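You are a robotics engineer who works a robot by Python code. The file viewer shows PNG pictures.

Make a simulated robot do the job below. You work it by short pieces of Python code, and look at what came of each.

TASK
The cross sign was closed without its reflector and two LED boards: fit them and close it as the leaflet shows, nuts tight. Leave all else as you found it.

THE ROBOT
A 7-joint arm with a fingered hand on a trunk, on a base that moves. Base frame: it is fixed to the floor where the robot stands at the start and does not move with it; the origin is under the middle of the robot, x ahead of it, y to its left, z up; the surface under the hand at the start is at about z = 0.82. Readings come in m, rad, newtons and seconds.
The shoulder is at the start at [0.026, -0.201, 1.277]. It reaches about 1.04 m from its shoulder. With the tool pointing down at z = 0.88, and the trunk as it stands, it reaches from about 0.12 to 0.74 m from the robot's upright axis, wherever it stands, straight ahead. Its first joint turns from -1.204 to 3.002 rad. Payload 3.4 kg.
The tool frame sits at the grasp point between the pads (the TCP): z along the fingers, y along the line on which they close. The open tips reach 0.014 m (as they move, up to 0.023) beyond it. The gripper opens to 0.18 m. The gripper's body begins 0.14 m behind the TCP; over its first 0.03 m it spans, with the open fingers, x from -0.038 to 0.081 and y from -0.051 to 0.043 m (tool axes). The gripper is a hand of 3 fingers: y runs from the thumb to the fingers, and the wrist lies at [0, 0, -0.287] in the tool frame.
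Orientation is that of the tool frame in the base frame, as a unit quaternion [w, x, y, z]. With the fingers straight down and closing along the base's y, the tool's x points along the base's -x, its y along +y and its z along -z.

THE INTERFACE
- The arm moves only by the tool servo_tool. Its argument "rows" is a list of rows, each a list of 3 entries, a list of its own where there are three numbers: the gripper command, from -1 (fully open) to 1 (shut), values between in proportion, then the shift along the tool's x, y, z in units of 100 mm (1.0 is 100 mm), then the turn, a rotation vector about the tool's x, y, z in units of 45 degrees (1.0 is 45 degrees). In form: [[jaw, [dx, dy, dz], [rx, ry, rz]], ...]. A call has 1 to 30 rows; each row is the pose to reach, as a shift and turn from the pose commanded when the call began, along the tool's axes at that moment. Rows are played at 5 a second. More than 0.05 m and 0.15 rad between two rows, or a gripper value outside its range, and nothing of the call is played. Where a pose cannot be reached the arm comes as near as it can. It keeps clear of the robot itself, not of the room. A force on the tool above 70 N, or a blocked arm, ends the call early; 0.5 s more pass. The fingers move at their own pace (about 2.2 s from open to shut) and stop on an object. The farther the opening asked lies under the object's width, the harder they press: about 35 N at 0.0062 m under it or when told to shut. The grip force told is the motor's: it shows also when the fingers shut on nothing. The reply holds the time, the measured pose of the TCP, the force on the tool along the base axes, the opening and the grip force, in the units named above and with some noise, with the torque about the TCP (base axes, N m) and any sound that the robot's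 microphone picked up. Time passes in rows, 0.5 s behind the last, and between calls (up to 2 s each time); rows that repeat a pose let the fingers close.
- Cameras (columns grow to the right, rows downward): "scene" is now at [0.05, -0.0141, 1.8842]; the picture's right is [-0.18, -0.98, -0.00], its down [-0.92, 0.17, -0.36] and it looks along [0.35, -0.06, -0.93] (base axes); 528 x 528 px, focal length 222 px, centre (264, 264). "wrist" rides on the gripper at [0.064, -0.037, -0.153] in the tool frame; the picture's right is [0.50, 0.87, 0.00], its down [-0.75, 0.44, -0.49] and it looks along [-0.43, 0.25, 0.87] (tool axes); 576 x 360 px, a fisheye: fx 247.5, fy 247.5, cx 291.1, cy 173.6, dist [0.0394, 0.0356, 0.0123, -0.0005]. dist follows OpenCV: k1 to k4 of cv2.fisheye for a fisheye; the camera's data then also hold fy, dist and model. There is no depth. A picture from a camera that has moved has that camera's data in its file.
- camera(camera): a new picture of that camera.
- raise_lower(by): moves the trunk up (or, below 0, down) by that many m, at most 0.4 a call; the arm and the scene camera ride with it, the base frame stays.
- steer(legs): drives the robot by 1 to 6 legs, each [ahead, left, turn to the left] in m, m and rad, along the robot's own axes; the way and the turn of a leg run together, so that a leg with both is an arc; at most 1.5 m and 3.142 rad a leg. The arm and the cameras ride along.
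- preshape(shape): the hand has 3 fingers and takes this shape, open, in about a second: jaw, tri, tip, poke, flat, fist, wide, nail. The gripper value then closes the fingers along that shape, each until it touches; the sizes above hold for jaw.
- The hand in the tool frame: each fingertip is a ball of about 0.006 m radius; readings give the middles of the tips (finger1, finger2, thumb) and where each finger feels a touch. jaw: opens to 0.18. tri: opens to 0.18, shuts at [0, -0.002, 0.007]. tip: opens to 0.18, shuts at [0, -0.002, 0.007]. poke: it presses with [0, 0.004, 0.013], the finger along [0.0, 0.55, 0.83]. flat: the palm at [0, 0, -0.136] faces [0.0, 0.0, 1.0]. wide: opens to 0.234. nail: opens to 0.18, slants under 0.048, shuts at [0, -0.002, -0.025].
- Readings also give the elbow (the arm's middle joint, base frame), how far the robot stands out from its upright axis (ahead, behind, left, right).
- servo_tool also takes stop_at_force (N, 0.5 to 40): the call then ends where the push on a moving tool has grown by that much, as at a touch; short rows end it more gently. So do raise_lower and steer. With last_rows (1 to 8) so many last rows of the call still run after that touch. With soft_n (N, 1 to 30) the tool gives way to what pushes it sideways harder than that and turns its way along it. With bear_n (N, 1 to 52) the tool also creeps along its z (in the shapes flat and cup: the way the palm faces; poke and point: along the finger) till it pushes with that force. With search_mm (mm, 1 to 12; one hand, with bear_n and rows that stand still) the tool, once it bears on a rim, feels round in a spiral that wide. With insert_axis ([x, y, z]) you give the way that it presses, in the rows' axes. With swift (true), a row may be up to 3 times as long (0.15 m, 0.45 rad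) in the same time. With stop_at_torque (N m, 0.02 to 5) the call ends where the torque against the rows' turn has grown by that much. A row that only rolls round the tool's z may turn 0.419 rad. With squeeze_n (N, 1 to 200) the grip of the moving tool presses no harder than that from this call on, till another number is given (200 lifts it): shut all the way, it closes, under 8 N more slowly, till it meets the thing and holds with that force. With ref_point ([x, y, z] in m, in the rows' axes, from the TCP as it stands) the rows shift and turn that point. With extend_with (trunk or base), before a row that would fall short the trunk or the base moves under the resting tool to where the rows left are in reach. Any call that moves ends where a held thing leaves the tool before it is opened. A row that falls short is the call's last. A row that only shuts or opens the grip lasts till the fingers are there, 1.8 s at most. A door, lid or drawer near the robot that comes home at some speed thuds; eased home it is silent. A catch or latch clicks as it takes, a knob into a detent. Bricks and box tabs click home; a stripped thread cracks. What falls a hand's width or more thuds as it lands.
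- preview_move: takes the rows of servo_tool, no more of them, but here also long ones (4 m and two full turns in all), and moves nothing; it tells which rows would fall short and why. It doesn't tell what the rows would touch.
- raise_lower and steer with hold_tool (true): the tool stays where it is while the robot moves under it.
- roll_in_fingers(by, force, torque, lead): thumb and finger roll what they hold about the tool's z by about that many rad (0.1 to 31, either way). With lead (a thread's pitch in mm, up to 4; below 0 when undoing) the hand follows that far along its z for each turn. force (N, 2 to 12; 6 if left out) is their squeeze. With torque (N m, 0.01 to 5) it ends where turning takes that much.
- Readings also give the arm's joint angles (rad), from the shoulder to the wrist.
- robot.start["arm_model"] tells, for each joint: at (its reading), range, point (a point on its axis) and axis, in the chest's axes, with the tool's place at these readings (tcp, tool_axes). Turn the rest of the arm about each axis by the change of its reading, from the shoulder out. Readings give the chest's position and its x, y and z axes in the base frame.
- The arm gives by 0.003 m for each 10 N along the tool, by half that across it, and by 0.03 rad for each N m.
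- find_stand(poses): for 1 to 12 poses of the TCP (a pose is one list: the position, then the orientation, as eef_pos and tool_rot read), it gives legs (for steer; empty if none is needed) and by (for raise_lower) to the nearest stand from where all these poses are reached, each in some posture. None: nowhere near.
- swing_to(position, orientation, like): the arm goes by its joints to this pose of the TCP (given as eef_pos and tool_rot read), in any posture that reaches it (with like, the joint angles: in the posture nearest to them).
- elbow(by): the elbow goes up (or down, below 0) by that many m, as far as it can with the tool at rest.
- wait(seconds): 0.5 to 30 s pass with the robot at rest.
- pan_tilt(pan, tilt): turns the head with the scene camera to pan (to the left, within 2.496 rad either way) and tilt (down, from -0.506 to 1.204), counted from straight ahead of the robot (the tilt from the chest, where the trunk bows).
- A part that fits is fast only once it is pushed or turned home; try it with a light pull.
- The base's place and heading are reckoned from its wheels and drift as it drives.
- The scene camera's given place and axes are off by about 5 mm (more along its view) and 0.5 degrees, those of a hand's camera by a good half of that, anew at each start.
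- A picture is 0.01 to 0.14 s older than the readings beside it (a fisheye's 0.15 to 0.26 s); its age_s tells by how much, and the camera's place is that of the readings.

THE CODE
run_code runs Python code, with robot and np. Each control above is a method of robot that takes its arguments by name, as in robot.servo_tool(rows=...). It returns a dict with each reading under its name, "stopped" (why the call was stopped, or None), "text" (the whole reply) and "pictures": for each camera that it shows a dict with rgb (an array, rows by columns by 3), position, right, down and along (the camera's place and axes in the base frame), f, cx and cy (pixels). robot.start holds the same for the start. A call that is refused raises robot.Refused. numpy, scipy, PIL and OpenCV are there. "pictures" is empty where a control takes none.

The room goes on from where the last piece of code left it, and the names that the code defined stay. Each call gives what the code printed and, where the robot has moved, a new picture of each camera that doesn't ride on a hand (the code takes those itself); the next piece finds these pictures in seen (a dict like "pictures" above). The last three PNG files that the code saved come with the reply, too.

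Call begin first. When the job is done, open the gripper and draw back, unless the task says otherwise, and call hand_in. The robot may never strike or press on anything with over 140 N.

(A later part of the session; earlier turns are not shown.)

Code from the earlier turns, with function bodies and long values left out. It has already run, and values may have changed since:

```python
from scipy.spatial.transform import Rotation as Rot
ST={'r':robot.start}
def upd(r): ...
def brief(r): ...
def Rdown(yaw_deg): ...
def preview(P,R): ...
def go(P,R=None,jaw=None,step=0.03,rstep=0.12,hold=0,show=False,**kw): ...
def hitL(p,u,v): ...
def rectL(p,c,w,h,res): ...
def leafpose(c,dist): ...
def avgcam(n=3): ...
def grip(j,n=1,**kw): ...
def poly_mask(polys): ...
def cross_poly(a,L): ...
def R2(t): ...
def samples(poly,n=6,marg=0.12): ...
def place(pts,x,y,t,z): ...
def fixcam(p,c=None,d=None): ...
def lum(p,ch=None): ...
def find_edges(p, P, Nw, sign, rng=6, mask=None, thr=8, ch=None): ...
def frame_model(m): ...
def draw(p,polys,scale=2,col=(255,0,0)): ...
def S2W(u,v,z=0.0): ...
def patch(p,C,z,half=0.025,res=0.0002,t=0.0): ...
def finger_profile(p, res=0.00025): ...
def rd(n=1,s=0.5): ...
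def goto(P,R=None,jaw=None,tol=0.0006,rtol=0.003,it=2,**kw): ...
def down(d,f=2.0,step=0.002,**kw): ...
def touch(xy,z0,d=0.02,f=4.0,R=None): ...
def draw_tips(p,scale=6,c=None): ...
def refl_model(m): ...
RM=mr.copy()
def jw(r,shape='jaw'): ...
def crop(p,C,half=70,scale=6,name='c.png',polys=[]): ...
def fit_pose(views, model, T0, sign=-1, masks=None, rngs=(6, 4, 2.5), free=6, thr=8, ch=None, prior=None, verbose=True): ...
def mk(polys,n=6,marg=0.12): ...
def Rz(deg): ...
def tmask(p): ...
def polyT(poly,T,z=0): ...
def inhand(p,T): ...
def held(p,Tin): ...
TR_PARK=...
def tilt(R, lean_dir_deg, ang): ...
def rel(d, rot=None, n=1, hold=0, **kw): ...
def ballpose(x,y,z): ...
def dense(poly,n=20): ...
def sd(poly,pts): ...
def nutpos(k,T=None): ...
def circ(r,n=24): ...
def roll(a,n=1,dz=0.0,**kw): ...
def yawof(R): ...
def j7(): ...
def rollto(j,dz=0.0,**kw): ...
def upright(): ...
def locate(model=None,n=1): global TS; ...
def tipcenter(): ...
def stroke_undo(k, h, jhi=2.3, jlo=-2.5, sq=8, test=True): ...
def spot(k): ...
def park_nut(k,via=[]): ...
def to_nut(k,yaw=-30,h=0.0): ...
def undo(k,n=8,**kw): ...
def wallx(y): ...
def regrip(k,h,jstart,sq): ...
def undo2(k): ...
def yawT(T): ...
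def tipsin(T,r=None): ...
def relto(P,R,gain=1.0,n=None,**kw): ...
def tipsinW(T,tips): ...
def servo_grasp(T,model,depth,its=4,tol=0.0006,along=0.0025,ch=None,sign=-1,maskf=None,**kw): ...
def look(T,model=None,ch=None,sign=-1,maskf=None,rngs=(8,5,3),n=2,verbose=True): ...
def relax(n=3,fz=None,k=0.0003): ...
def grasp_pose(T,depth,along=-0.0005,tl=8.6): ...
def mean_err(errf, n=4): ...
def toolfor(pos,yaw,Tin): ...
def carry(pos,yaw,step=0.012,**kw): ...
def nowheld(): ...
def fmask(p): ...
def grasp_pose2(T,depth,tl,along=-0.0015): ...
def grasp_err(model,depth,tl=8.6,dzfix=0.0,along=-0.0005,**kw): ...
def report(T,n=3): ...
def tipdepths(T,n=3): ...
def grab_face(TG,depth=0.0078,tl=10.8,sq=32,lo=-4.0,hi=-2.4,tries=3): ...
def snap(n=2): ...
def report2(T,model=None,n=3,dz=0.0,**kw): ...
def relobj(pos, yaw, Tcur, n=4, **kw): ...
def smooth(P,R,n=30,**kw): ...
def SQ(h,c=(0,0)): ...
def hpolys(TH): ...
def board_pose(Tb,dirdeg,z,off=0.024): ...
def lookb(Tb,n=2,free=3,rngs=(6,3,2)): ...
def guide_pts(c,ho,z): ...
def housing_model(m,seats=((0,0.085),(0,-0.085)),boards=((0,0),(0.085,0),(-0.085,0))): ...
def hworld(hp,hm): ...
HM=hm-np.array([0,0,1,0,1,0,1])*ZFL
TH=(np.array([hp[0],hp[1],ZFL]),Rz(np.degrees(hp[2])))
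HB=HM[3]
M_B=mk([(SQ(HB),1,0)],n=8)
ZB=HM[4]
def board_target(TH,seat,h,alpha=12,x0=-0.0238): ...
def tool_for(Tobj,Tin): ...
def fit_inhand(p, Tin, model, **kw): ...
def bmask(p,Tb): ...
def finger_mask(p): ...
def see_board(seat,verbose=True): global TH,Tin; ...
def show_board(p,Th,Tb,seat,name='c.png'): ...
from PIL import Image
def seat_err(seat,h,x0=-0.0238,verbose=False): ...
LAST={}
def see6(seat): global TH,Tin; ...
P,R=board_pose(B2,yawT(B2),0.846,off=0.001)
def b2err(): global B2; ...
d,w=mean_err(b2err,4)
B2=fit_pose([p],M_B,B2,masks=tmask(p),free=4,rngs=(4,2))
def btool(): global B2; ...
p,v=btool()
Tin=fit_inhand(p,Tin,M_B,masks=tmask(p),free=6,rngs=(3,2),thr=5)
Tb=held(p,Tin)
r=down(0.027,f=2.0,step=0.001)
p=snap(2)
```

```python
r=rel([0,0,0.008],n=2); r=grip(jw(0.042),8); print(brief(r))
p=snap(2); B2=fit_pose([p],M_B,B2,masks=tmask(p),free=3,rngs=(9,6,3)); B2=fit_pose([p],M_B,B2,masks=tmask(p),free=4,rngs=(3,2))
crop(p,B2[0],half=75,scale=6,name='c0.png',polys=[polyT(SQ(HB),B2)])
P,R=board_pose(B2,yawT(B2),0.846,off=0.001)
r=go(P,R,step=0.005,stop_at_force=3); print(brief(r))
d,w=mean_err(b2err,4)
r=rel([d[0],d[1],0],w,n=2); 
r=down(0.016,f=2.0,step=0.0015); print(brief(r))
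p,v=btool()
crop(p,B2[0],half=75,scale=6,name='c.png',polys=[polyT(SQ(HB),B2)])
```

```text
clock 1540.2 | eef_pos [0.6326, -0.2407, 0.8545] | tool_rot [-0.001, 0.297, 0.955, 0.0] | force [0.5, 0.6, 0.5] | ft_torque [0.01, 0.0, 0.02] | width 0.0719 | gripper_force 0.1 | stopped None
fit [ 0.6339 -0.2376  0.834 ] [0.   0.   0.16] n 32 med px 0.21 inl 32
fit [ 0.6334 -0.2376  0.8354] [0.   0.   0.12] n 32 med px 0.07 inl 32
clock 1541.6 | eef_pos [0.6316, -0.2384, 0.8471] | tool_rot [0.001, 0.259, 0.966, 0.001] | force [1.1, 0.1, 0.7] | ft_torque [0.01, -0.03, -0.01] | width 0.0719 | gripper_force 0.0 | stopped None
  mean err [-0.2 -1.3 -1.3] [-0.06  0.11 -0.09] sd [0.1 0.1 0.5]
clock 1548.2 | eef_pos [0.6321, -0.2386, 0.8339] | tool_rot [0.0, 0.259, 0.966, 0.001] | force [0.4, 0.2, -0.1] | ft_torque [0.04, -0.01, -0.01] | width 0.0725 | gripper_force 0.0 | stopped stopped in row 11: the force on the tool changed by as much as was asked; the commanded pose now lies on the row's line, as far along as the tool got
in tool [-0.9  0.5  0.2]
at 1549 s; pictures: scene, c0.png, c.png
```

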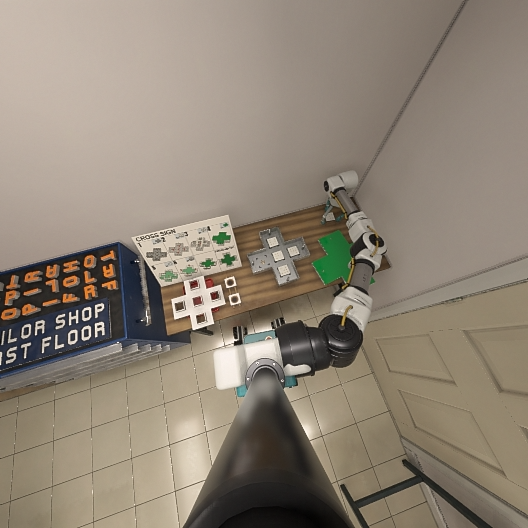

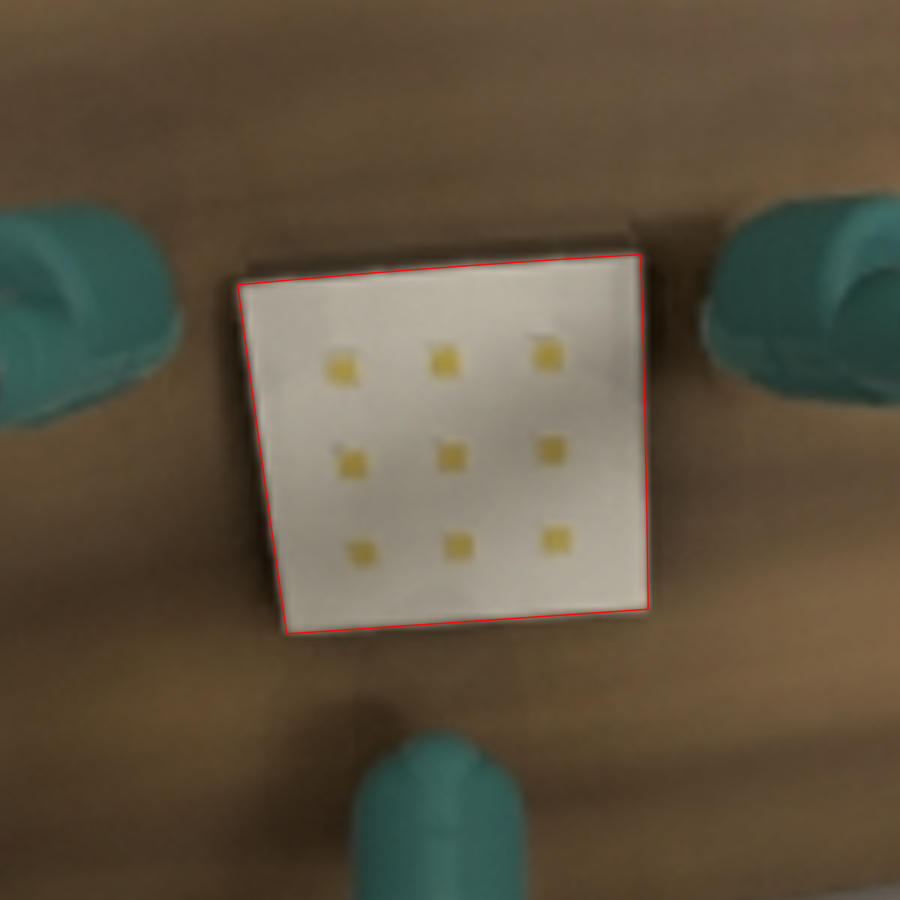

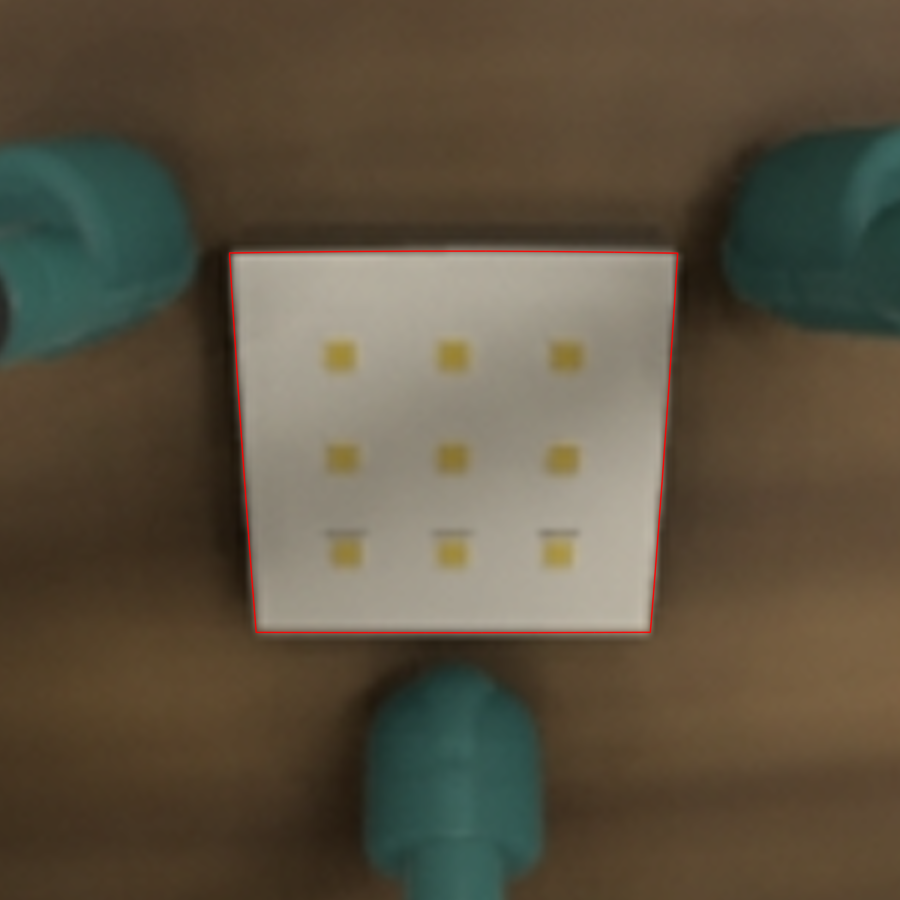

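```python
r=rel([0,0,0.0025],n=2)
p,v=btool()
for i in range(3):
    if abs(v[2]-0.0028)>0.0008:
        rel([0,0,0.0028-v[2]],n=1); p,v=btool()
r=grip(1.0,14,squeeze_n=6); print(brief(r)); r=grip(1.0,6); print(brief(r),r['fingertips'],r['touch'])
p,v=btool()
Tin=inhand(p,B2)
r=rel([0,0,0.007],n=5); print(brief(r),r['fingertips'],r['touch'])
p=snap(3); Tin=fit_inhand(p,Tin,M_B,masks=tmask(p),free=6,rngs=(3,2),thr=5); print(Tin[0]*1000)
Tb=held(p,Tin); crop(p,Tb[0],half=75,scale=6,name='c.png',polys=[polyT(SQ(HB),Tb)])
```

```text
in tool [-0.7  0.5  3.1]
clock 1553.5 | eef_pos [0.6317, -0.2382, 0.8375] | tool_rot [0.0, 0.259, 0.966, 0.001] | force [-0.5, 0.1, -0.1] | ft_torque [0.03, -0.03, -0.06] | width 0.0543 | gripper_force 6.4 | stopped None
clock 1554.8 | eef_pos [0.6318, -0.2382, 0.8375] | tool_rot [0.0, 0.259, 0.966, 0.001] | force [-0.2, -0.1, 0.0] | ft_torque [0.0, 0.01, -0.02] | width 0.0537 | gripper_force 6.2 | stopped None [[0.0294, 0.0167, 0.0059], [-0.0259, 0.0159, 0.0073], [-0.0012, -0.0331, 0.0077]] [[0.0278, 0.0132, 0.007], [-0.0219, 0.0141, 0.0068], [0.0024, -0.0288, 0.0071]]
in tool [0.7 1.3 3. ]
clock 1556.9 | eef_pos [0.6323, -0.2377, 0.8452] | tool_rot [0.001, 0.259, 0.966, 0.001] | force [0.0, -0.7, -0.1] | ft_torque [0.01, 0.0, 0.04] | width 0.0538 | gripper_force 6.2 | stopped None [[0.0294, 0.0167, 0.0059], [-0.0259, 0.0159, 0.0073], [-0.0012, -0.0331, 0.0077]] [[0.0277, 0.0133, 0.0073], [-0.0216, 0.0139, 0.0071], [0.002, -0.0291, 0.007]]
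fit [-0.0006  0.0013 -0.0032] [ 0.45 -0.55 30.54] n 24 med px 0.03 inl 24
[0.5509 1.2683 3.2183]
at 1557 s; pictures: scene, c.png
```

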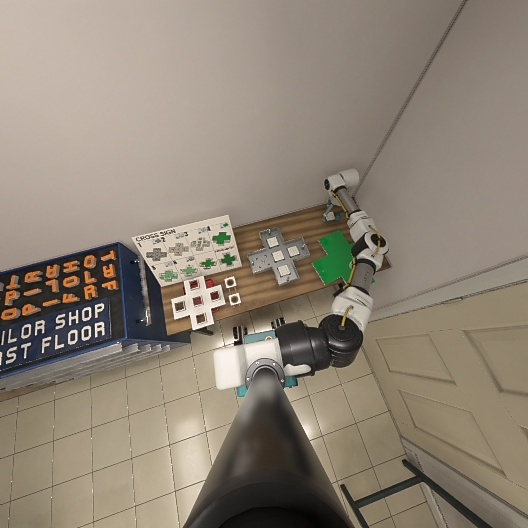

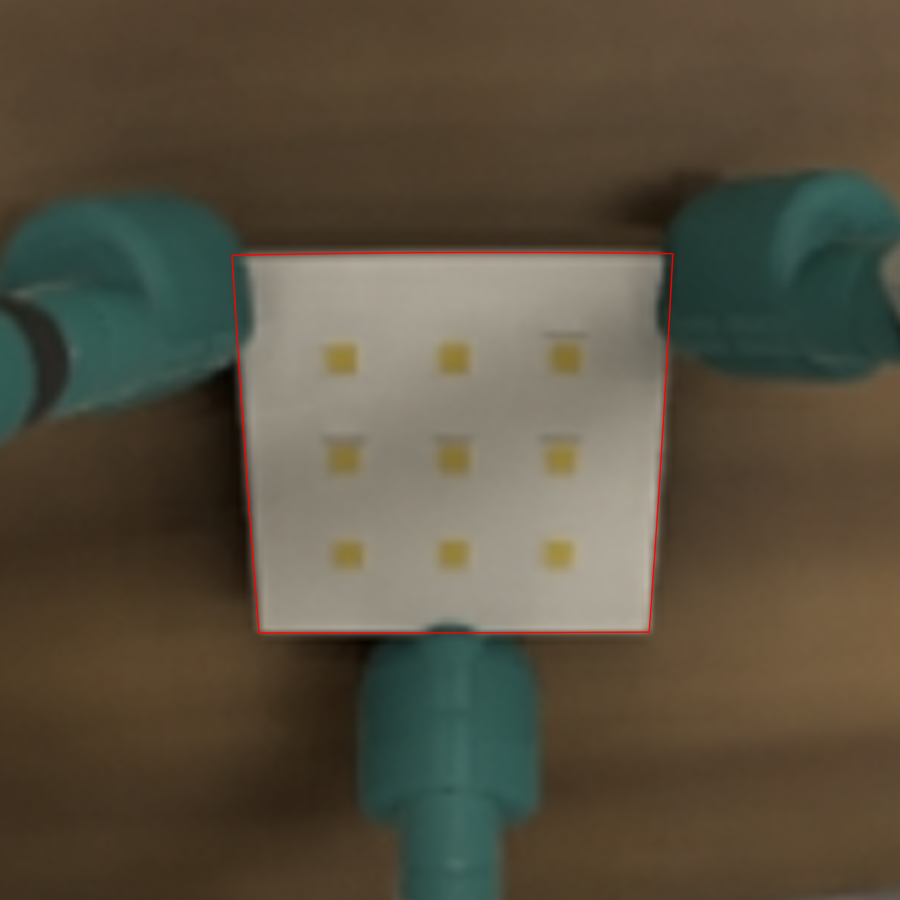

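```python
r=rel([0,0,0.04],n=8); print(brief(r))
p=snap(2); Tin=fit_inhand(p,Tin,M_B,masks=tmask(p),free=6,rngs=(3,2),thr=5); print(Tin[0]*1000)
r=rel([-0.01,0.01,0.05],n=8); print(brief(r))
seat=0.085
P,R=tool_for(board_target(TH,seat,0.09),Tin); print(P,preview(P,R))
r=smooth(P,R,n=30); print(brief(r),r['touch'])
p=snap(2); Tin=fit_inhand(p,Tin,M_B,masks=tmask(p),free=6,rngs=(3,2),thr=5); print(Tin[0]*1000)
Image.fromarray(p['rgb']).resize((1152,720)).save('w.png')
```

```text
clock 1559.5 | eef_pos [0.6314, -0.239, 0.884] | tool_rot [0.0, 0.259, 0.966, 0.001] | force [0.1, 0.3, 0.4] | ft_torque [0.0, 0.01, -0.01] | width 0.0538 | gripper_force 6.6 | stopped None
fit [-0.0003  0.0017 -0.0037] [ 0.   -0.29 29.94] n 24 med px 0.02 inl 24
[0.2605 1.6711 3.6745]
clock 1562.2 | eef_pos [0.6215, -0.2296, 0.9339] | tool_rot [-0.004, 0.259, 0.966, 0.001] | force [1.1, -0.5, -0.7] | ft_torque [-0.01, -0.05, 0.0] | width 0.0536 | gripper_force 5.8 | stopped None
[0.4347 0.1797 0.9373] every row is in reach
fingertips at the last pose, as now bent (base frame): [[0.416, 0.209, 0.924], [0.467, 0.187, 0.934], [0.425, 0.151, 0.924]]
clock 1569.4 | eef_pos [0.436, 0.182, 0.9348] | tool_rot [0.099, 0.19, 0.976, 0.029] | force [0.3, -0.2, -0.2] | ft_torque [-0.01, -0.03, -0.02] | width 0.0536 | gripper_force 6.1 | stopped None [[0.0277, 0.0143, 0.007], [-0.0223, 0.014, 0.0067], [0.0017, -0.029, 0.0081]]
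fit [-0.0006  0.0017 -0.0046] [-0.69 -1.28 30.67] n 24 med px 0.06 inl 24
[0.6198 1.737  4.5675]
at 1570 s; pictures: scene, w.png
```

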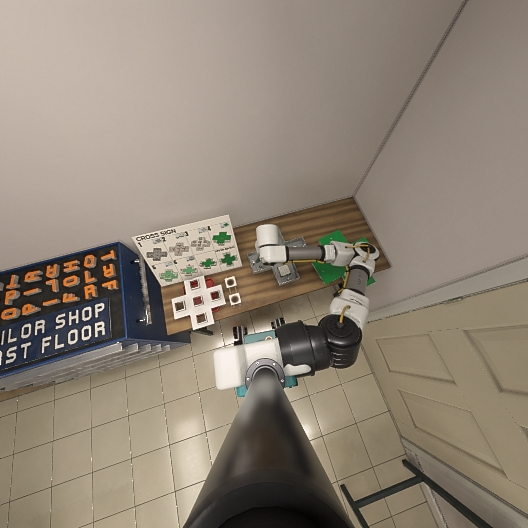

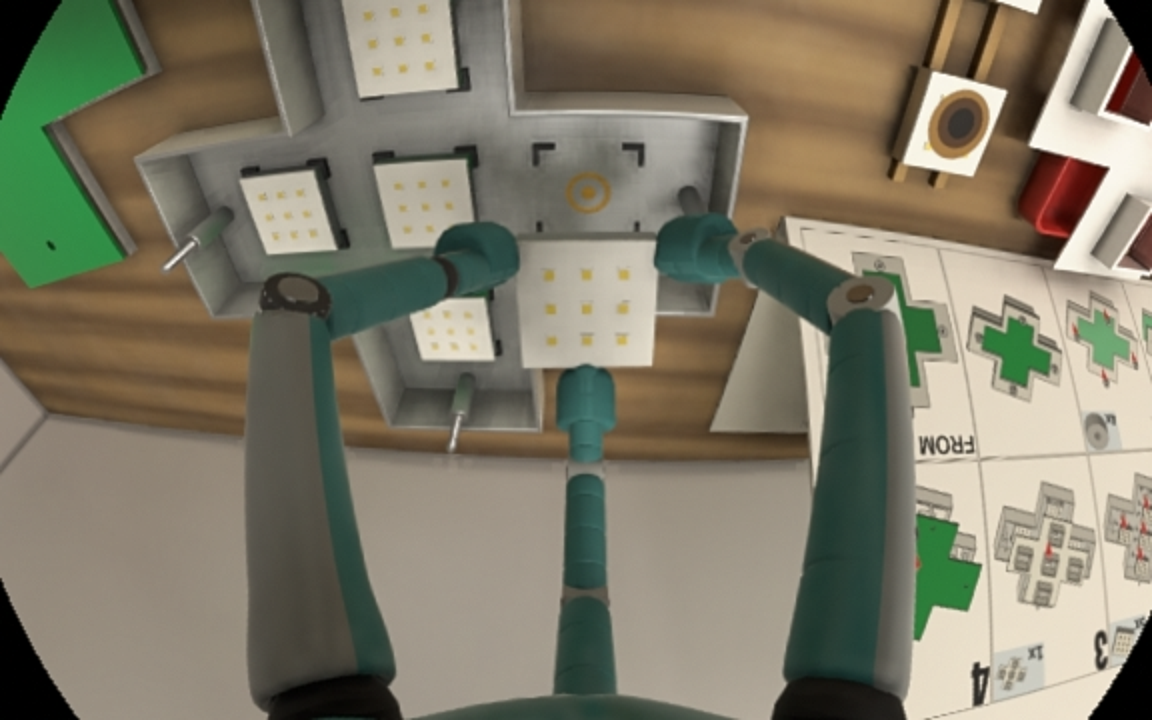

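```python
M_H=housing_model(HM,seats=((0,0.085),),boards=((0,0),(0.085,0),(-0.085,0),(0,-0.085)))
p,Th,Tb,cs=see_board(seat)
P,R=tool_for(board_target(TH,seat,0.024),Tin)
r=go(P,R,step=0.006,stop_at_force=3); print(brief(r))
d,w=mean_err(seat_err(seat,0.012,verbose=True),2)
r=rel(d,w,n=5,stop_at_force=2.5); print(brief(r))
p,Th,Tb,cs=see6(seat); print(Tin[0]*1000)
show_board(p,Th,Tb,seat)
```

```text
fit [0.449  0.0994 0.8236] [ 0.04 -0.06  8.03] n 114 med px 0.12 inl 110
   low corners [[-21.8, -25.5, 86.5], [-22.0, 24.0, 85.3]] rpy [ -1.4 -13.1   0.5] inhand [0.6 1.7 4.6] f [0.3, 0.1, -0.3]
clock 1573.7 | eef_pos [0.4344, 0.18, 0.8719] | tool_rot [0.089, 0.192, 0.977, 0.039] | force [-0.4, -0.5, 0.1] | ft_torque [0.0, 0.01, 0.02] | width 0.0531 | gripper_force 5.9 | stopped None
fit [0.4484 0.0985 0.8228] [ 0.16 -0.04  8.12] n 113 med px 0.14 inl 105
   low corners [[-23.6, -25.9, 23.4], [-23.1, 23.6, 23.6]] rpy [  0.1 -12.2  -0.6] inhand [0.2 1.5 4.5] f [0.7, 1.2, -1.2]
fit [0.4497 0.1001 0.8233] [ 0.16 -0.14  8.18] n 113 med px 0.15 inl 103
   low corners [[-23.4, -26.1, 24.7], [-22.9, 23.5, 24.8]] rpy [  0.1 -12.3  -0.6] inhand [0.2 1.6 4.5] f [-0.5, -0.6, -0.7]
  mean err [ -0.7   1.3 -12.6] [-0.   -0.    0.54] sd [0.1 0.1 0.1]
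clock 1576.7 | eef_pos [0.4326, 0.181, 0.8616] | tool_rot [0.088, 0.188, 0.977, 0.039] | force [-0.8, -0.2, -1.7] | ft_torque [-0.02, 0.03, 0.0] | width 0.0531 | gripper_force 6.3 | stopped None
   low corners [[-24.6, -24.2, 12.3], [-25.2, 25.3, 13.4]] rpy [  1.3 -11.8   0.5] centre [-3.1  0.5 17.6] f [-0.4, 0.4, -0.2]
[0.1149 1.5841 4.4455]
at 1577 s; pictures: scene, c.png
```

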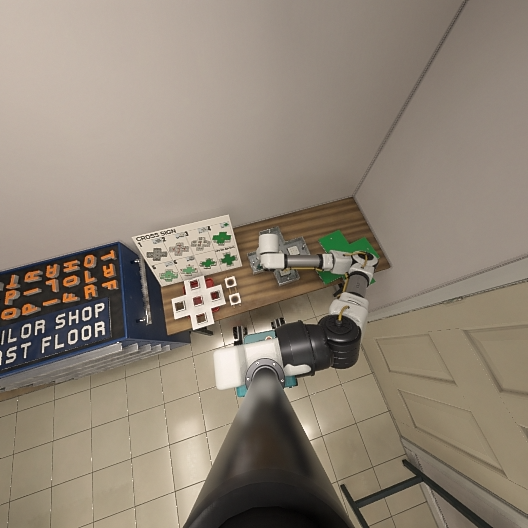

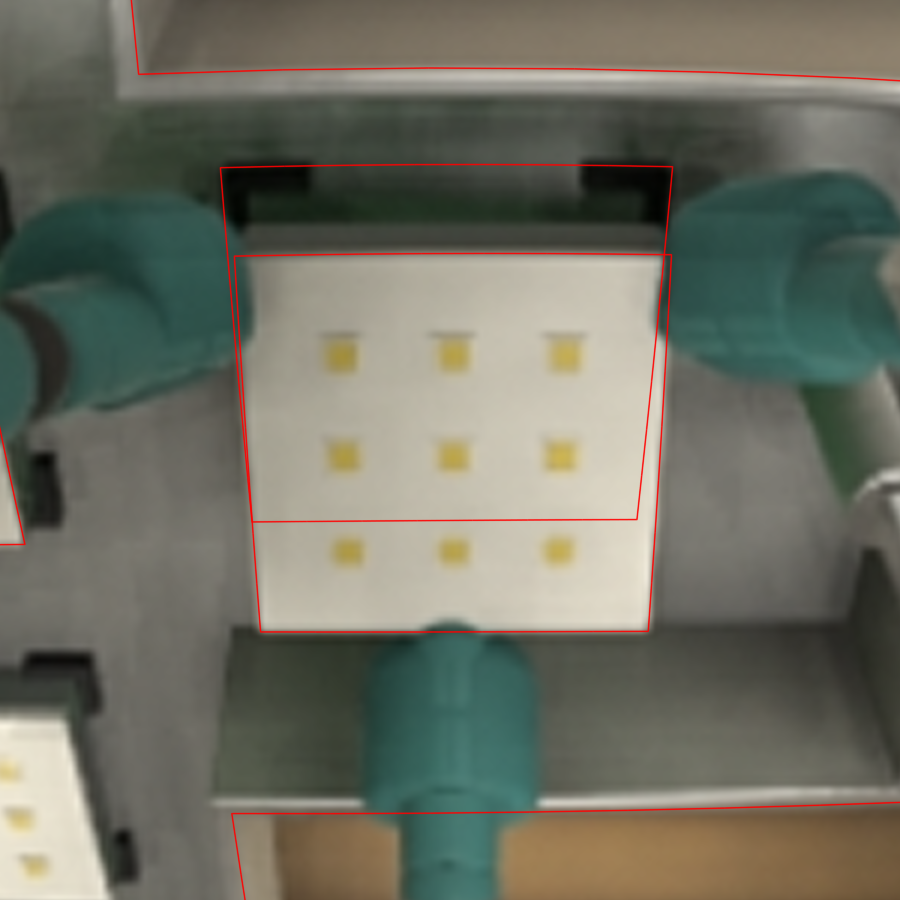

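```python
d,w=mean_err(seat_err(seat,0.0055,x0=-0.0226,verbose=True),2)
r=rel(d,w,n=5,stop_at_force=2.5); print(brief(r))
d,w=mean_err(seat_err(seat,0.0055,x0=-0.0226,verbose=True),3)
show_board(*LAST['b'][:3],seat)
```

```text
fit [0.4487 0.0999 0.8225] [ 0.13 -0.04  8.2 ] n 108 med px 0.16 inl 97
   low corners [[-24.7, -24.1, 12.3], [-25.3, 25.4, 13.4]] rpy [  1.3 -11.8   0.4] inhand [0.1 1.6 4.5] f [0.1, 0.4, -0.8]
fit [0.4486 0.1005 0.8219] [0.14 0.03 8.12] n 111 med px 0.13 inl 100
   low corners [[-24.4, -24.0, 12.9], [-25.0, 25.5, 14.0]] rpy [  1.3 -11.8   0.5] inhand [0.1 1.6 4.4] f [-0.4, 0.2, -1.3]
  mean err [ 2.3 -0.6 -8.2] [-0.    0.   -0.71] sd [0.2 0.1 0.2]
clock 1580.0 | eef_pos [0.4338, 0.1812, 0.8526] | tool_rot [0.087, 0.193, 0.977, 0.039] | force [-0.7, 0.7, 0.5] | ft_torque [-0.02, 0.0, -0.02] | width 0.0531 | gripper_force 6.3 | stopped None
fit [0.4492 0.1007 0.8238] [-0.   -0.1   8.17] n 109 med px 0.15 inl 91
   low corners [[-22.9, -25.1, 4.3], [-22.7, 24.4, 5.6]] rpy [  1.5 -11.7  -0.6] inhand [-0.   1.3  4.5] f [0.7, 0.7, -0.1]
fit [0.4479 0.0982 0.8228] [ 0.14 -0.07  8.15] n 110 med px 0.16 inl 92
   low corners [[-22.7, -25.0, 6.4], [-22.8, 24.6, 7.6]] rpy [  1.4 -11.8  -0.2] inhand [0.1 1.4 4.2] f [0.2, -0.3, -0.9]
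fit [0.4487 0.0987 0.823 ] [ 0.15 -0.12  8.14] n 108 med px 0.12 inl 94
   low corners [[-23.5, -25.2, 5.7], [-23.5, 24.3, 6.9]] rpy [  1.4 -11.7  -0.3] inhand [0.1 1.4 4.3] f [-0.1, 0.2, -1.1]
  mean err [ 0.4  0.4 -0.3] [-0.    0.    0.06] sd [0.3 0.2 0.6]
at 1582 s; pictures: scene, c.png
```

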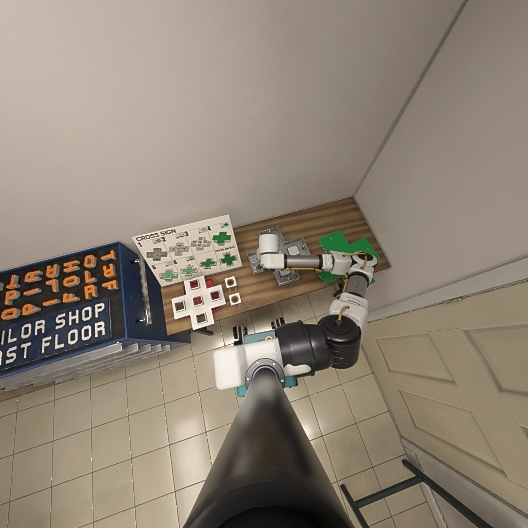

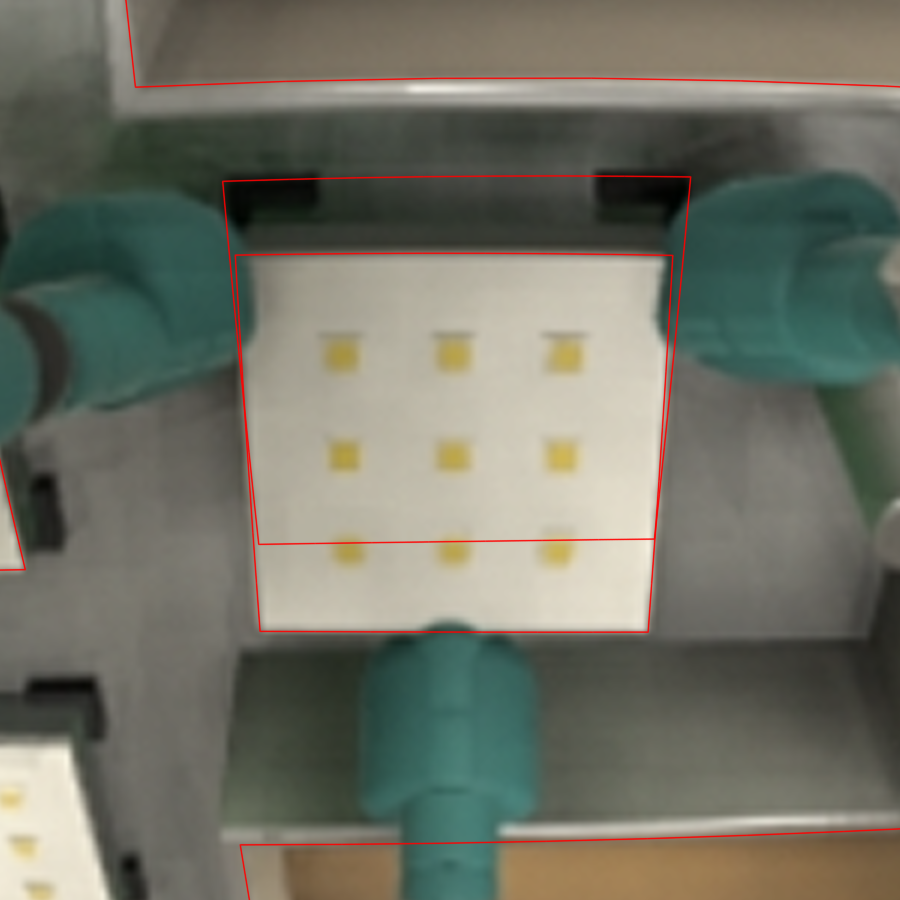

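```python
r=rel([d[0],d[1],-0.008],w,n=12,stop_at_force=2); print(brief(r))
p,Th,Tb,cs=see6(seat); show_board(p,Th,Tb,seat)
r=upd(robot.wait(seconds=1)); print(brief(r),r['touch'])
```

```text
clock 1584.8 | eef_pos [0.4364, 0.1815, 0.8472] | tool_rot [0.087, 0.192, 0.977, 0.04] | force [0.1, -0.3, 1.8] | ft_torque [0.0, 0.05, 0.0] | width 0.0531 | gripper_force 5.5 | stopped None
   low corners [[-23.0, -24.4, -1.1], [-23.1, 25.1, 0.3]] rpy [  1.5 -10.8  -0.1] centre [-1. -0.  4.] f [0.2, -0.9, 1.8]
clock 1586.3 | eef_pos [0.4364, 0.1815, 0.847] | tool_rot [0.087, 0.192, 0.977, 0.04] | force [-0.1, -0.7, 1.6] | ft_torque [0.04, 0.05, 0.03] | width 0.0538 | gripper_force 6.3 | stopped None [[0.029, 0.0136, 0.0094], [-0.0233, 0.0129, 0.0071], [0.0022, -0.0307, 0.0074]]
at 1586 s; pictures: scene, c.png
```

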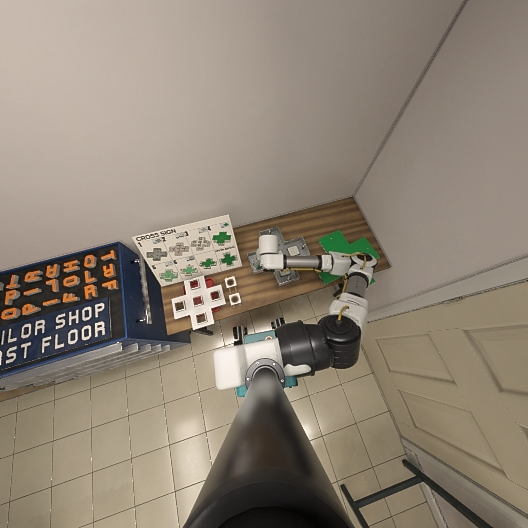

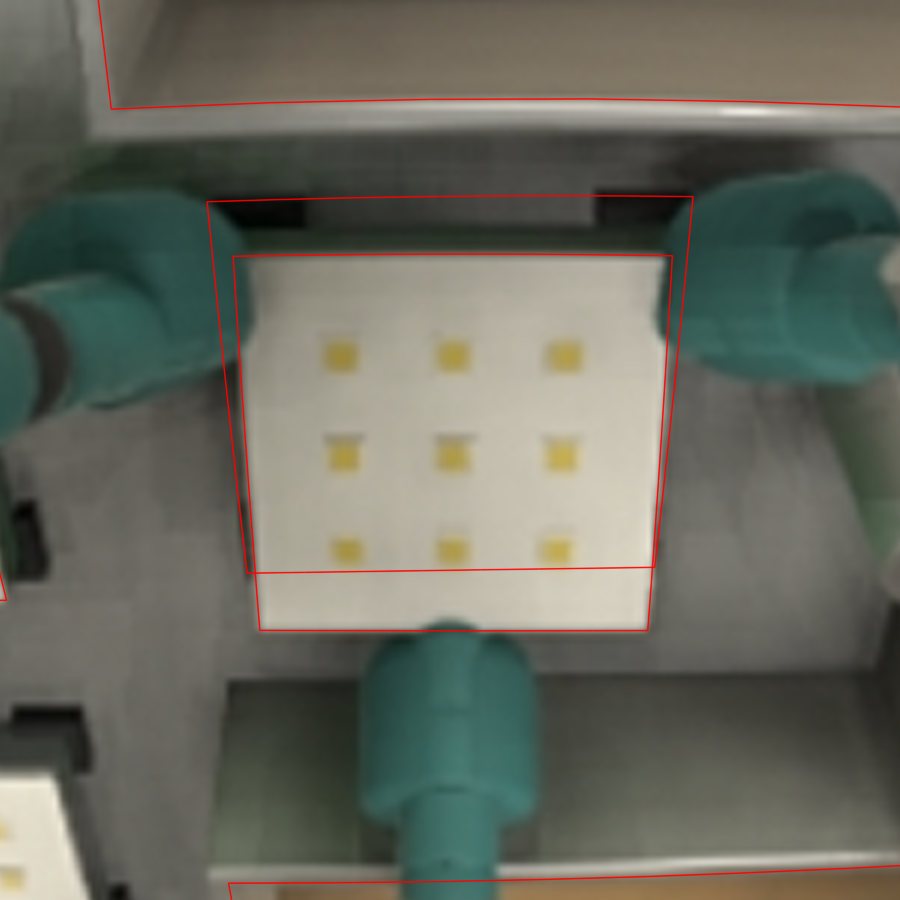

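```python
ex=TH[1][:,0]
r=rel(-ex*0.002,None,n=5,stop_at_force=1.5); print(brief(r))
p,Th,Tb,cs=see6(seat)
r=grip(jw(0.0365),4); print(brief(r), r['fingertips'])
p=snap(2); crop(p,TH[0]+TH[1]@np.array([0,seat,ZB]),half=75,scale=6,name='c0.png',polys=[polyT(SQ(HB,(0,seat)),TH,ZB)])
r=rel([0,0,0.04],None,n=10,stop_at_force=3); print(brief(r))
p=snap(3); fm=finger_mask(p)
M_H2=housing_model(HM,seats=((0,0.085),),boards=((0,0),(0.085,0),(-0.085,0),(0,-0.085)))
Th=fit_pose([p],M_H2,TH,masks=fm,free=4,rngs=(5,3),thr=6); Th=fit_pose([p],M_H2,Th,masks=fm,free=6,rngs=(2.5,2),thr=6)
Tb=fit_pose([p],M_B,(Th[0]+Th[1]@np.array([0,seat,ZB]),Th[1]),masks=fm,free=6,rngs=(4,2.5,2),thr=5)
print((Th[1].T@(Tb[0]-Th[0])-[0,seat,ZB])*1000, Rot.from_matrix(Th[1].T@Tb[1]).as_euler('xyz',degrees=True))
crop(p,Tb[0],half=75,scale=6,name='c.png',polys=[polyT(SQ(HB,(0,seat)),Th,ZB)])
Image.fromarray(p['rgb']).resize((1152,720)).save('w.png')
```

```text
clock 1587.5 | eef_pos [0.436, 0.1812, 0.847] | tool_rot [0.087, 0.192, 0.977, 0.04] | force [2.0, 0.8, 2.1] | ft_torque [0.06, 0.04, -0.01] | width 0.0538 | gripper_force 6.1 | stopped None
   low corners [[-23.5, -24.4, -1.2], [-23.3, 25.1, -0.1]] rpy [  1.3 -11.1  -0.4] centre [-1.4 -0.1  3.9] f [1.2, 0.4, 2.9]
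clock 1589.6 | eef_pos [0.4341, 0.1815, 0.8453] | tool_rot [0.088, 0.192, 0.977, 0.04] | force [0.8, 0.0, 0.2] | ft_torque [0.01, 0.01, 0.02] | width 0.0612 | gripper_force 0.0 | stopped None [[0.0314, 0.0189, 0.0075], [-0.0312, 0.0189, 0.0082], [0.0001, -0.0367, 0.0075]]
clock 1592.8 | eef_pos [0.4332, 0.1808, 0.8859] | tool_rot [0.088, 0.192, 0.977, 0.04] | force [-0.5, -0.2, -1.5] | ft_torque [-0.02, -0.05, 0.04] | width 0.0612 | gripper_force 0.1 | stopped None
fit [0.4501 0.1    0.823 ] [0.   0.   8.09] n 118 med px 0.12 inl 108
fit [0.45   0.1001 0.8232] [0.16 0.02 8.1 ] n 116 med px 0.11 inl 107
fit [0.4374 0.1838 0.839 ] [ 0.17 -0.18  8.07] n 32 med px 0.04 inl 32
[-0.7072 -0.2672 -0.1288] [ 0.0084 -0.1979 -0.0286]
at 1593 s; pictures: scene, c0.png, c.png, w.png
```

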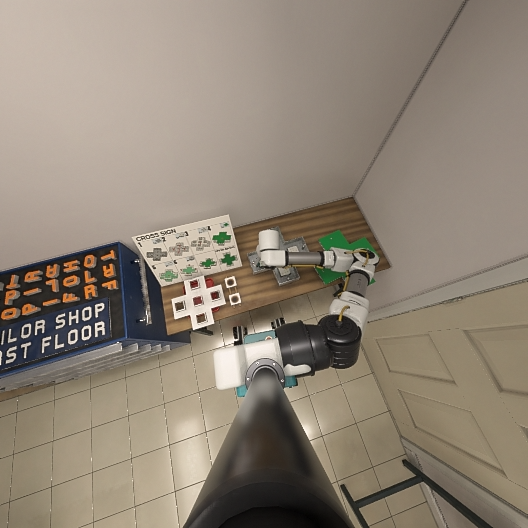

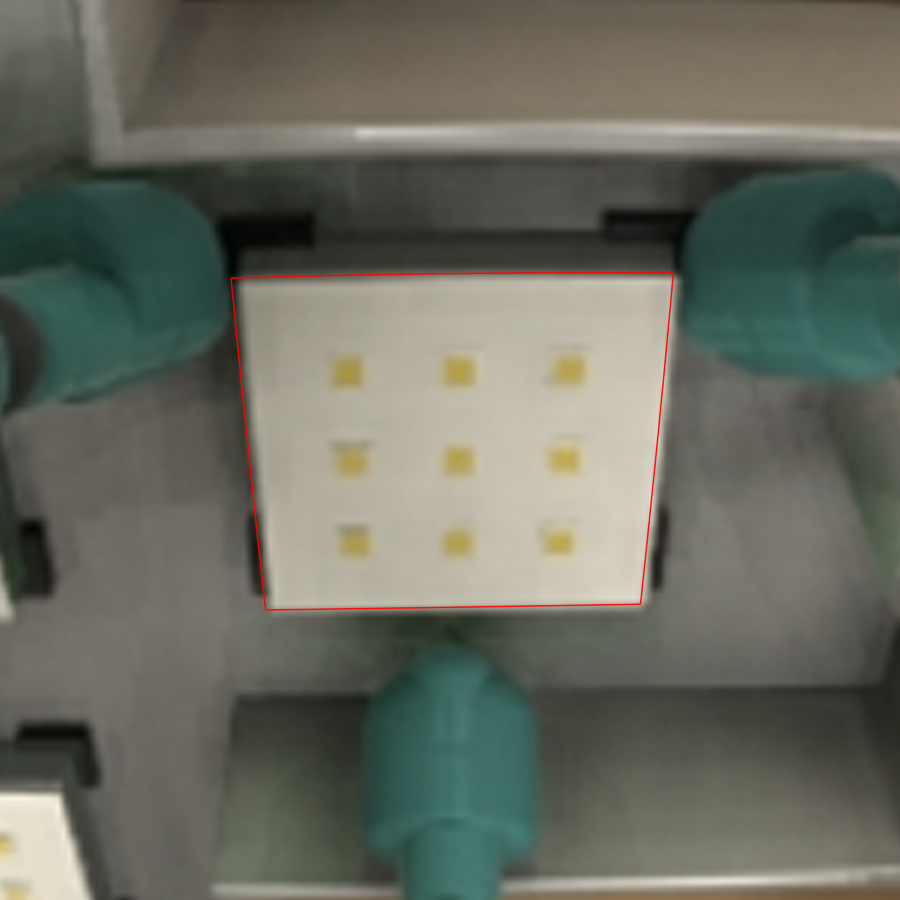

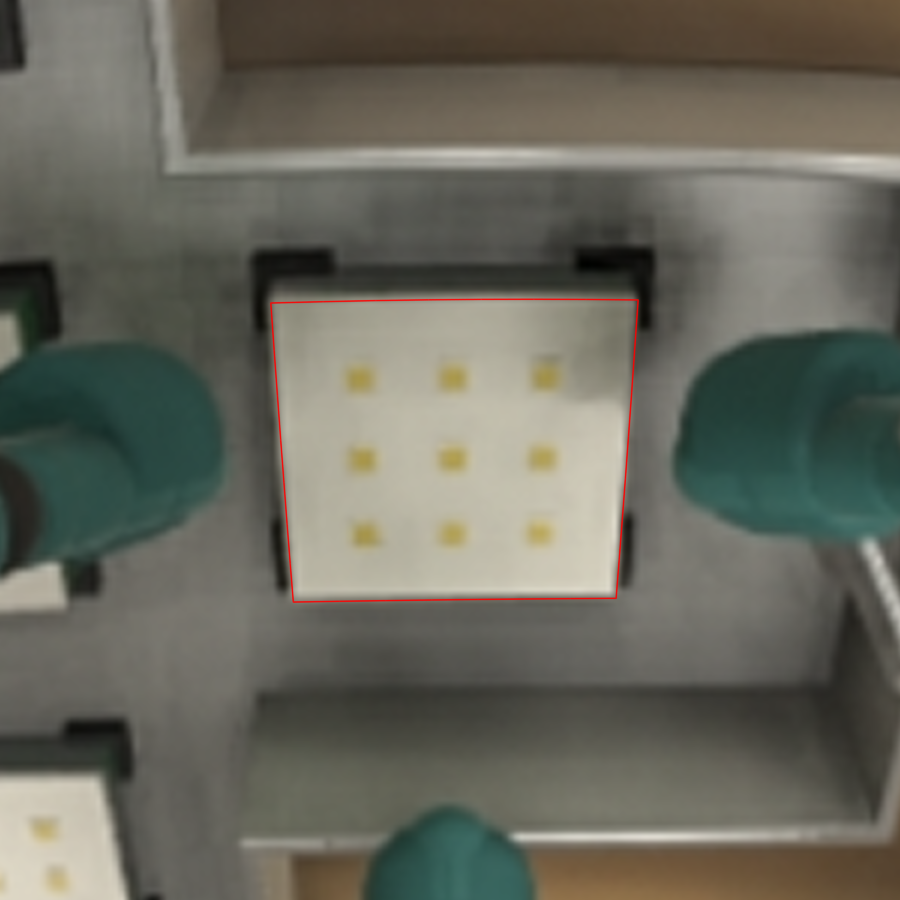

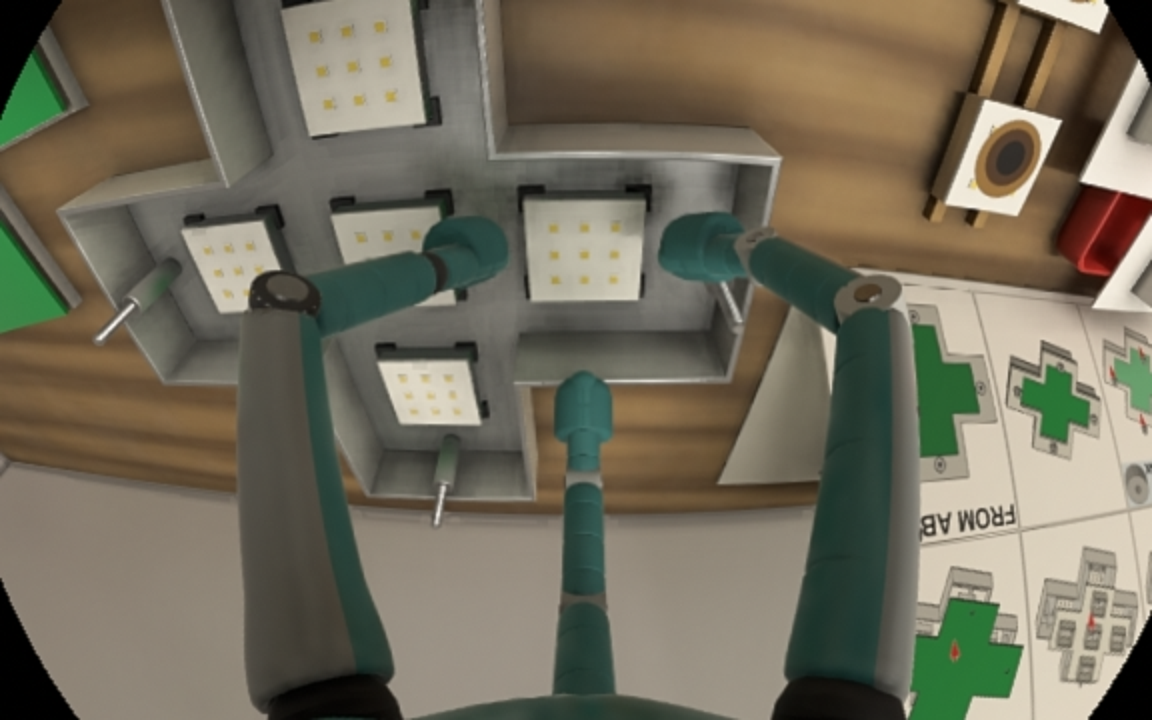

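```python
TH=(Th[0],Rz(yawT(Th)))
Rp=Rdown(yawT(TH)-30)
def seatpos(s,h): return TH[0]+TH[1]@np.array([0,s,ZB+h])
r=go(seatpos(0.085,0.075),Rp,step=0.01,stop_at_force=4); r=grip(jw(0.008),6); print(brief(r),r['fingertips'])
def sounds(r): return [l for l in r['text'].split('\n') if 'sound' in l.lower() or 'hear' in l.lower() or 'click' in l.lower()]
for s in (0.085,-0.085):
    r=go(seatpos(s,0.075),Rp,step=0.02,stop_at_force=4)
    r=go(seatpos(s,0.022),Rp,step=0.008,stop_at_force=3); print(brief(r))
    r=down(0.014,f=2,step=0.001); print('touch',brief(r),sounds(r))
    r=down(0.005,f=6,step=0.0005); print('press',brief(r),sounds(r),r['fingertips'])
    r=rel([0,0,0.06],n=8)
print(brief(r))
```

```text
clock 1598.5 | eef_pos [0.4393, 0.1843, 0.9139] | tool_rot [-0.001, 0.192, 0.981, -0.001] | force [-0.3, -0.2, 0.6] | ft_torque [-0.01, -0.04, -0.03] | width 0.0048 | gripper_force 0.1 | stopped None [[0.0062, 0.0042, 0.007], [-0.0073, 0.0033, 0.0068], [-0.0005, -0.0079, 0.0072]]
clock 1601.8 | eef_pos [0.4378, 0.1838, 0.8608] | tool_rot [-0.002, 0.188, 0.982, -0.001] | force [0.6, -1.4, -0.1] | ft_torque [0.03, 0.03, 0.03] | width 0.0048 | gripper_force 0.1 | stopped None
touch clock 1604.9 | eef_pos [0.4379, 0.1836, 0.8519] | tool_rot [-0.001, 0.188, 0.982, -0.001] | force [0.1, 0.1, 2.2] | ft_torque [-0.01, -0.04, -0.02] | width 0.0049 | gripper_force 0.1 | stopped stopped in row 13: the force on the tool changed by as much as was asked; the commanded pose now lies on the row's line, as far along as the tool got ['heard: snap']
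press clock 1607.4 | eef_pos [0.4376, 0.1832, 0.8523] | tool_rot [-0.001, 0.188, 0.982, -0.001] | force [0.9, 0.9, 3.8] | ft_torque [0.0, 0.01, -0.01] | width 0.0031 | gripper_force 0.0 | stopped stopped in row 10: the force on the tool changed by as much as was asked; the commanded pose now lies on the row's line, as far along as the tool got [] [[0.0071, 0.0044, 0.0074], [-0.0074, 0.0038, 0.0078], [-0.0001, -0.0093, 0.0076]]
clock 1619.4 | eef_pos [0.463, 0.0166, 0.8609] | tool_rot [0.0, 0.193, 0.981, 0.004] | force [1.3, 0.6, 0.8] | ft_torque [0.0, 0.04, -0.01] | width 0.0043 | gripper_force 0.1 | stopped None
touch clock 1622.6 | eef_pos [0.4616, 0.017, 0.852] | tool_rot [0.0, 0.193, 0.981, 0.004] | force [0.3, -0.6, 0.4] | ft_torque [0.02, 0.02, 0.0] | width 0.004 | gripper_force 0.1 | stopped stopped in row 13: the force on the tool changed by as much as was asked; the commanded pose now lies on the row's line, as far along as the tool got ['heard: snap']
press clock 1624.7 | eef_pos [0.4619, 0.0172, 0.8524] | tool_rot [0.001, 0.193, 0.981, 0.004] | force [0.3, 0.2, 2.7] | ft_torque [-0.03, 0.0, 0.01] | width 0.0025 | gripper_force 0.0 | stopped stopped in row 8: the force on the tool changed by as much as was asked; the commanded pose now lies on the row's line, as far along as the tool got [] [[0.008, 0.0054, 0.0078], [-0.0068, 0.0039, 0.0082], [-0.0004, -0.0082, 0.0081]]
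clock 1626.9 | eef_pos [0.4624, 0.0159, 0.9113] | tool_rot [0.0, 0.194, 0.981, 0.003] | force [1.3, -0.1, -0.1] | ft_torque [0.03, 0.02, 0.0] | width 0.0054 | gripper_force 0.0 | stopped None
at 1627 s; pictures: scene
```

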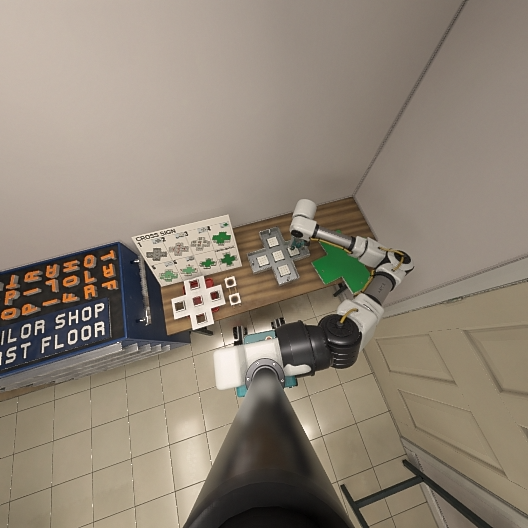

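```python
r=go([TH[0][0]+0.02,TH[0][1],0.97],Rp,jaw=-1.0,step=0.02,stop_at_force=5); r=grip(-1,8)
p=snap(3); fm=finger_mask(p)
M_H5=housing_model(HM,seats=((0,0.085),),boards=((0,0),(0.085,0),(-0.085,0),(0,-0.085),(0,0.085)))
Th=fit_pose([p],M_H5,TH,masks=fm,free=4,rngs=(5,3),thr=6); Th=fit_pose([p],M_H5,Th,masks=fm,free=6,rngs=(2.5,2),thr=6)
for c in ((0,0),(0.085,0),(-0.085,0),(0,-0.085),(0,0.085)):
    Tb=fit_pose([p],M_B,(Th[0]+Th[1]@np.array([c[0],c[1],ZB]),Th[1]),masks=fm,free=4,rngs=(3,2),thr=5,verbose=False)
    print(c,((Th[1].T@(Tb[0]-Th[0])-[c[0],c[1],ZB])*1000).round(1), Rot.from_matrix(Th[1].T@Tb[1]).as_euler('xyz',degrees=True).round(1))
TH=(Th[0],Rz(yawT(Th)))
crop(p,TH[0],half=150,scale=3,name='c.png')
Image.fromarray(p['rgb']).resize((1152,720)).save('w.png')
print(RM,TR_PARK)
```

```text
fit [0.4503 0.0985 0.8249] [0.   0.   8.07] n 168 med px 0.12 inl 156
fit [0.4504 0.0985 0.8247] [-0.06 -0.17  8.07] n 168 med px 0.12 inl 155
(0, 0) [ 0.4 -0.  -2.3] [ 0. -0.  0.]
(0.085, 0) [-0.5 -0.1  1. ] [ 0. -0.  0.]
(-0.085, 0) [-0.7  0.  -1.3] [ 0.  -0.   0.2]
(0, -0.085) [ 0.4 -0.5 -1.6] [-0.   0.  -0.2]
(0, 0.085) [ 0.9  0.9 -3.2] [ 0.  -0.   0.5]
[ 0.4261 -0.2887  0.2587  0.8211  0.0508  0.1246] (array([0.2836, 0.5327, 0.8468]), array([[ 0.9938, -0.111 , -0.0016],
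       [ 0.111 ,  0.9938,  0.0002],
       [ 0.0016, -0.0004,  1.    ]]))
at 1634 s; pictures: scene, c.png, w.png
```

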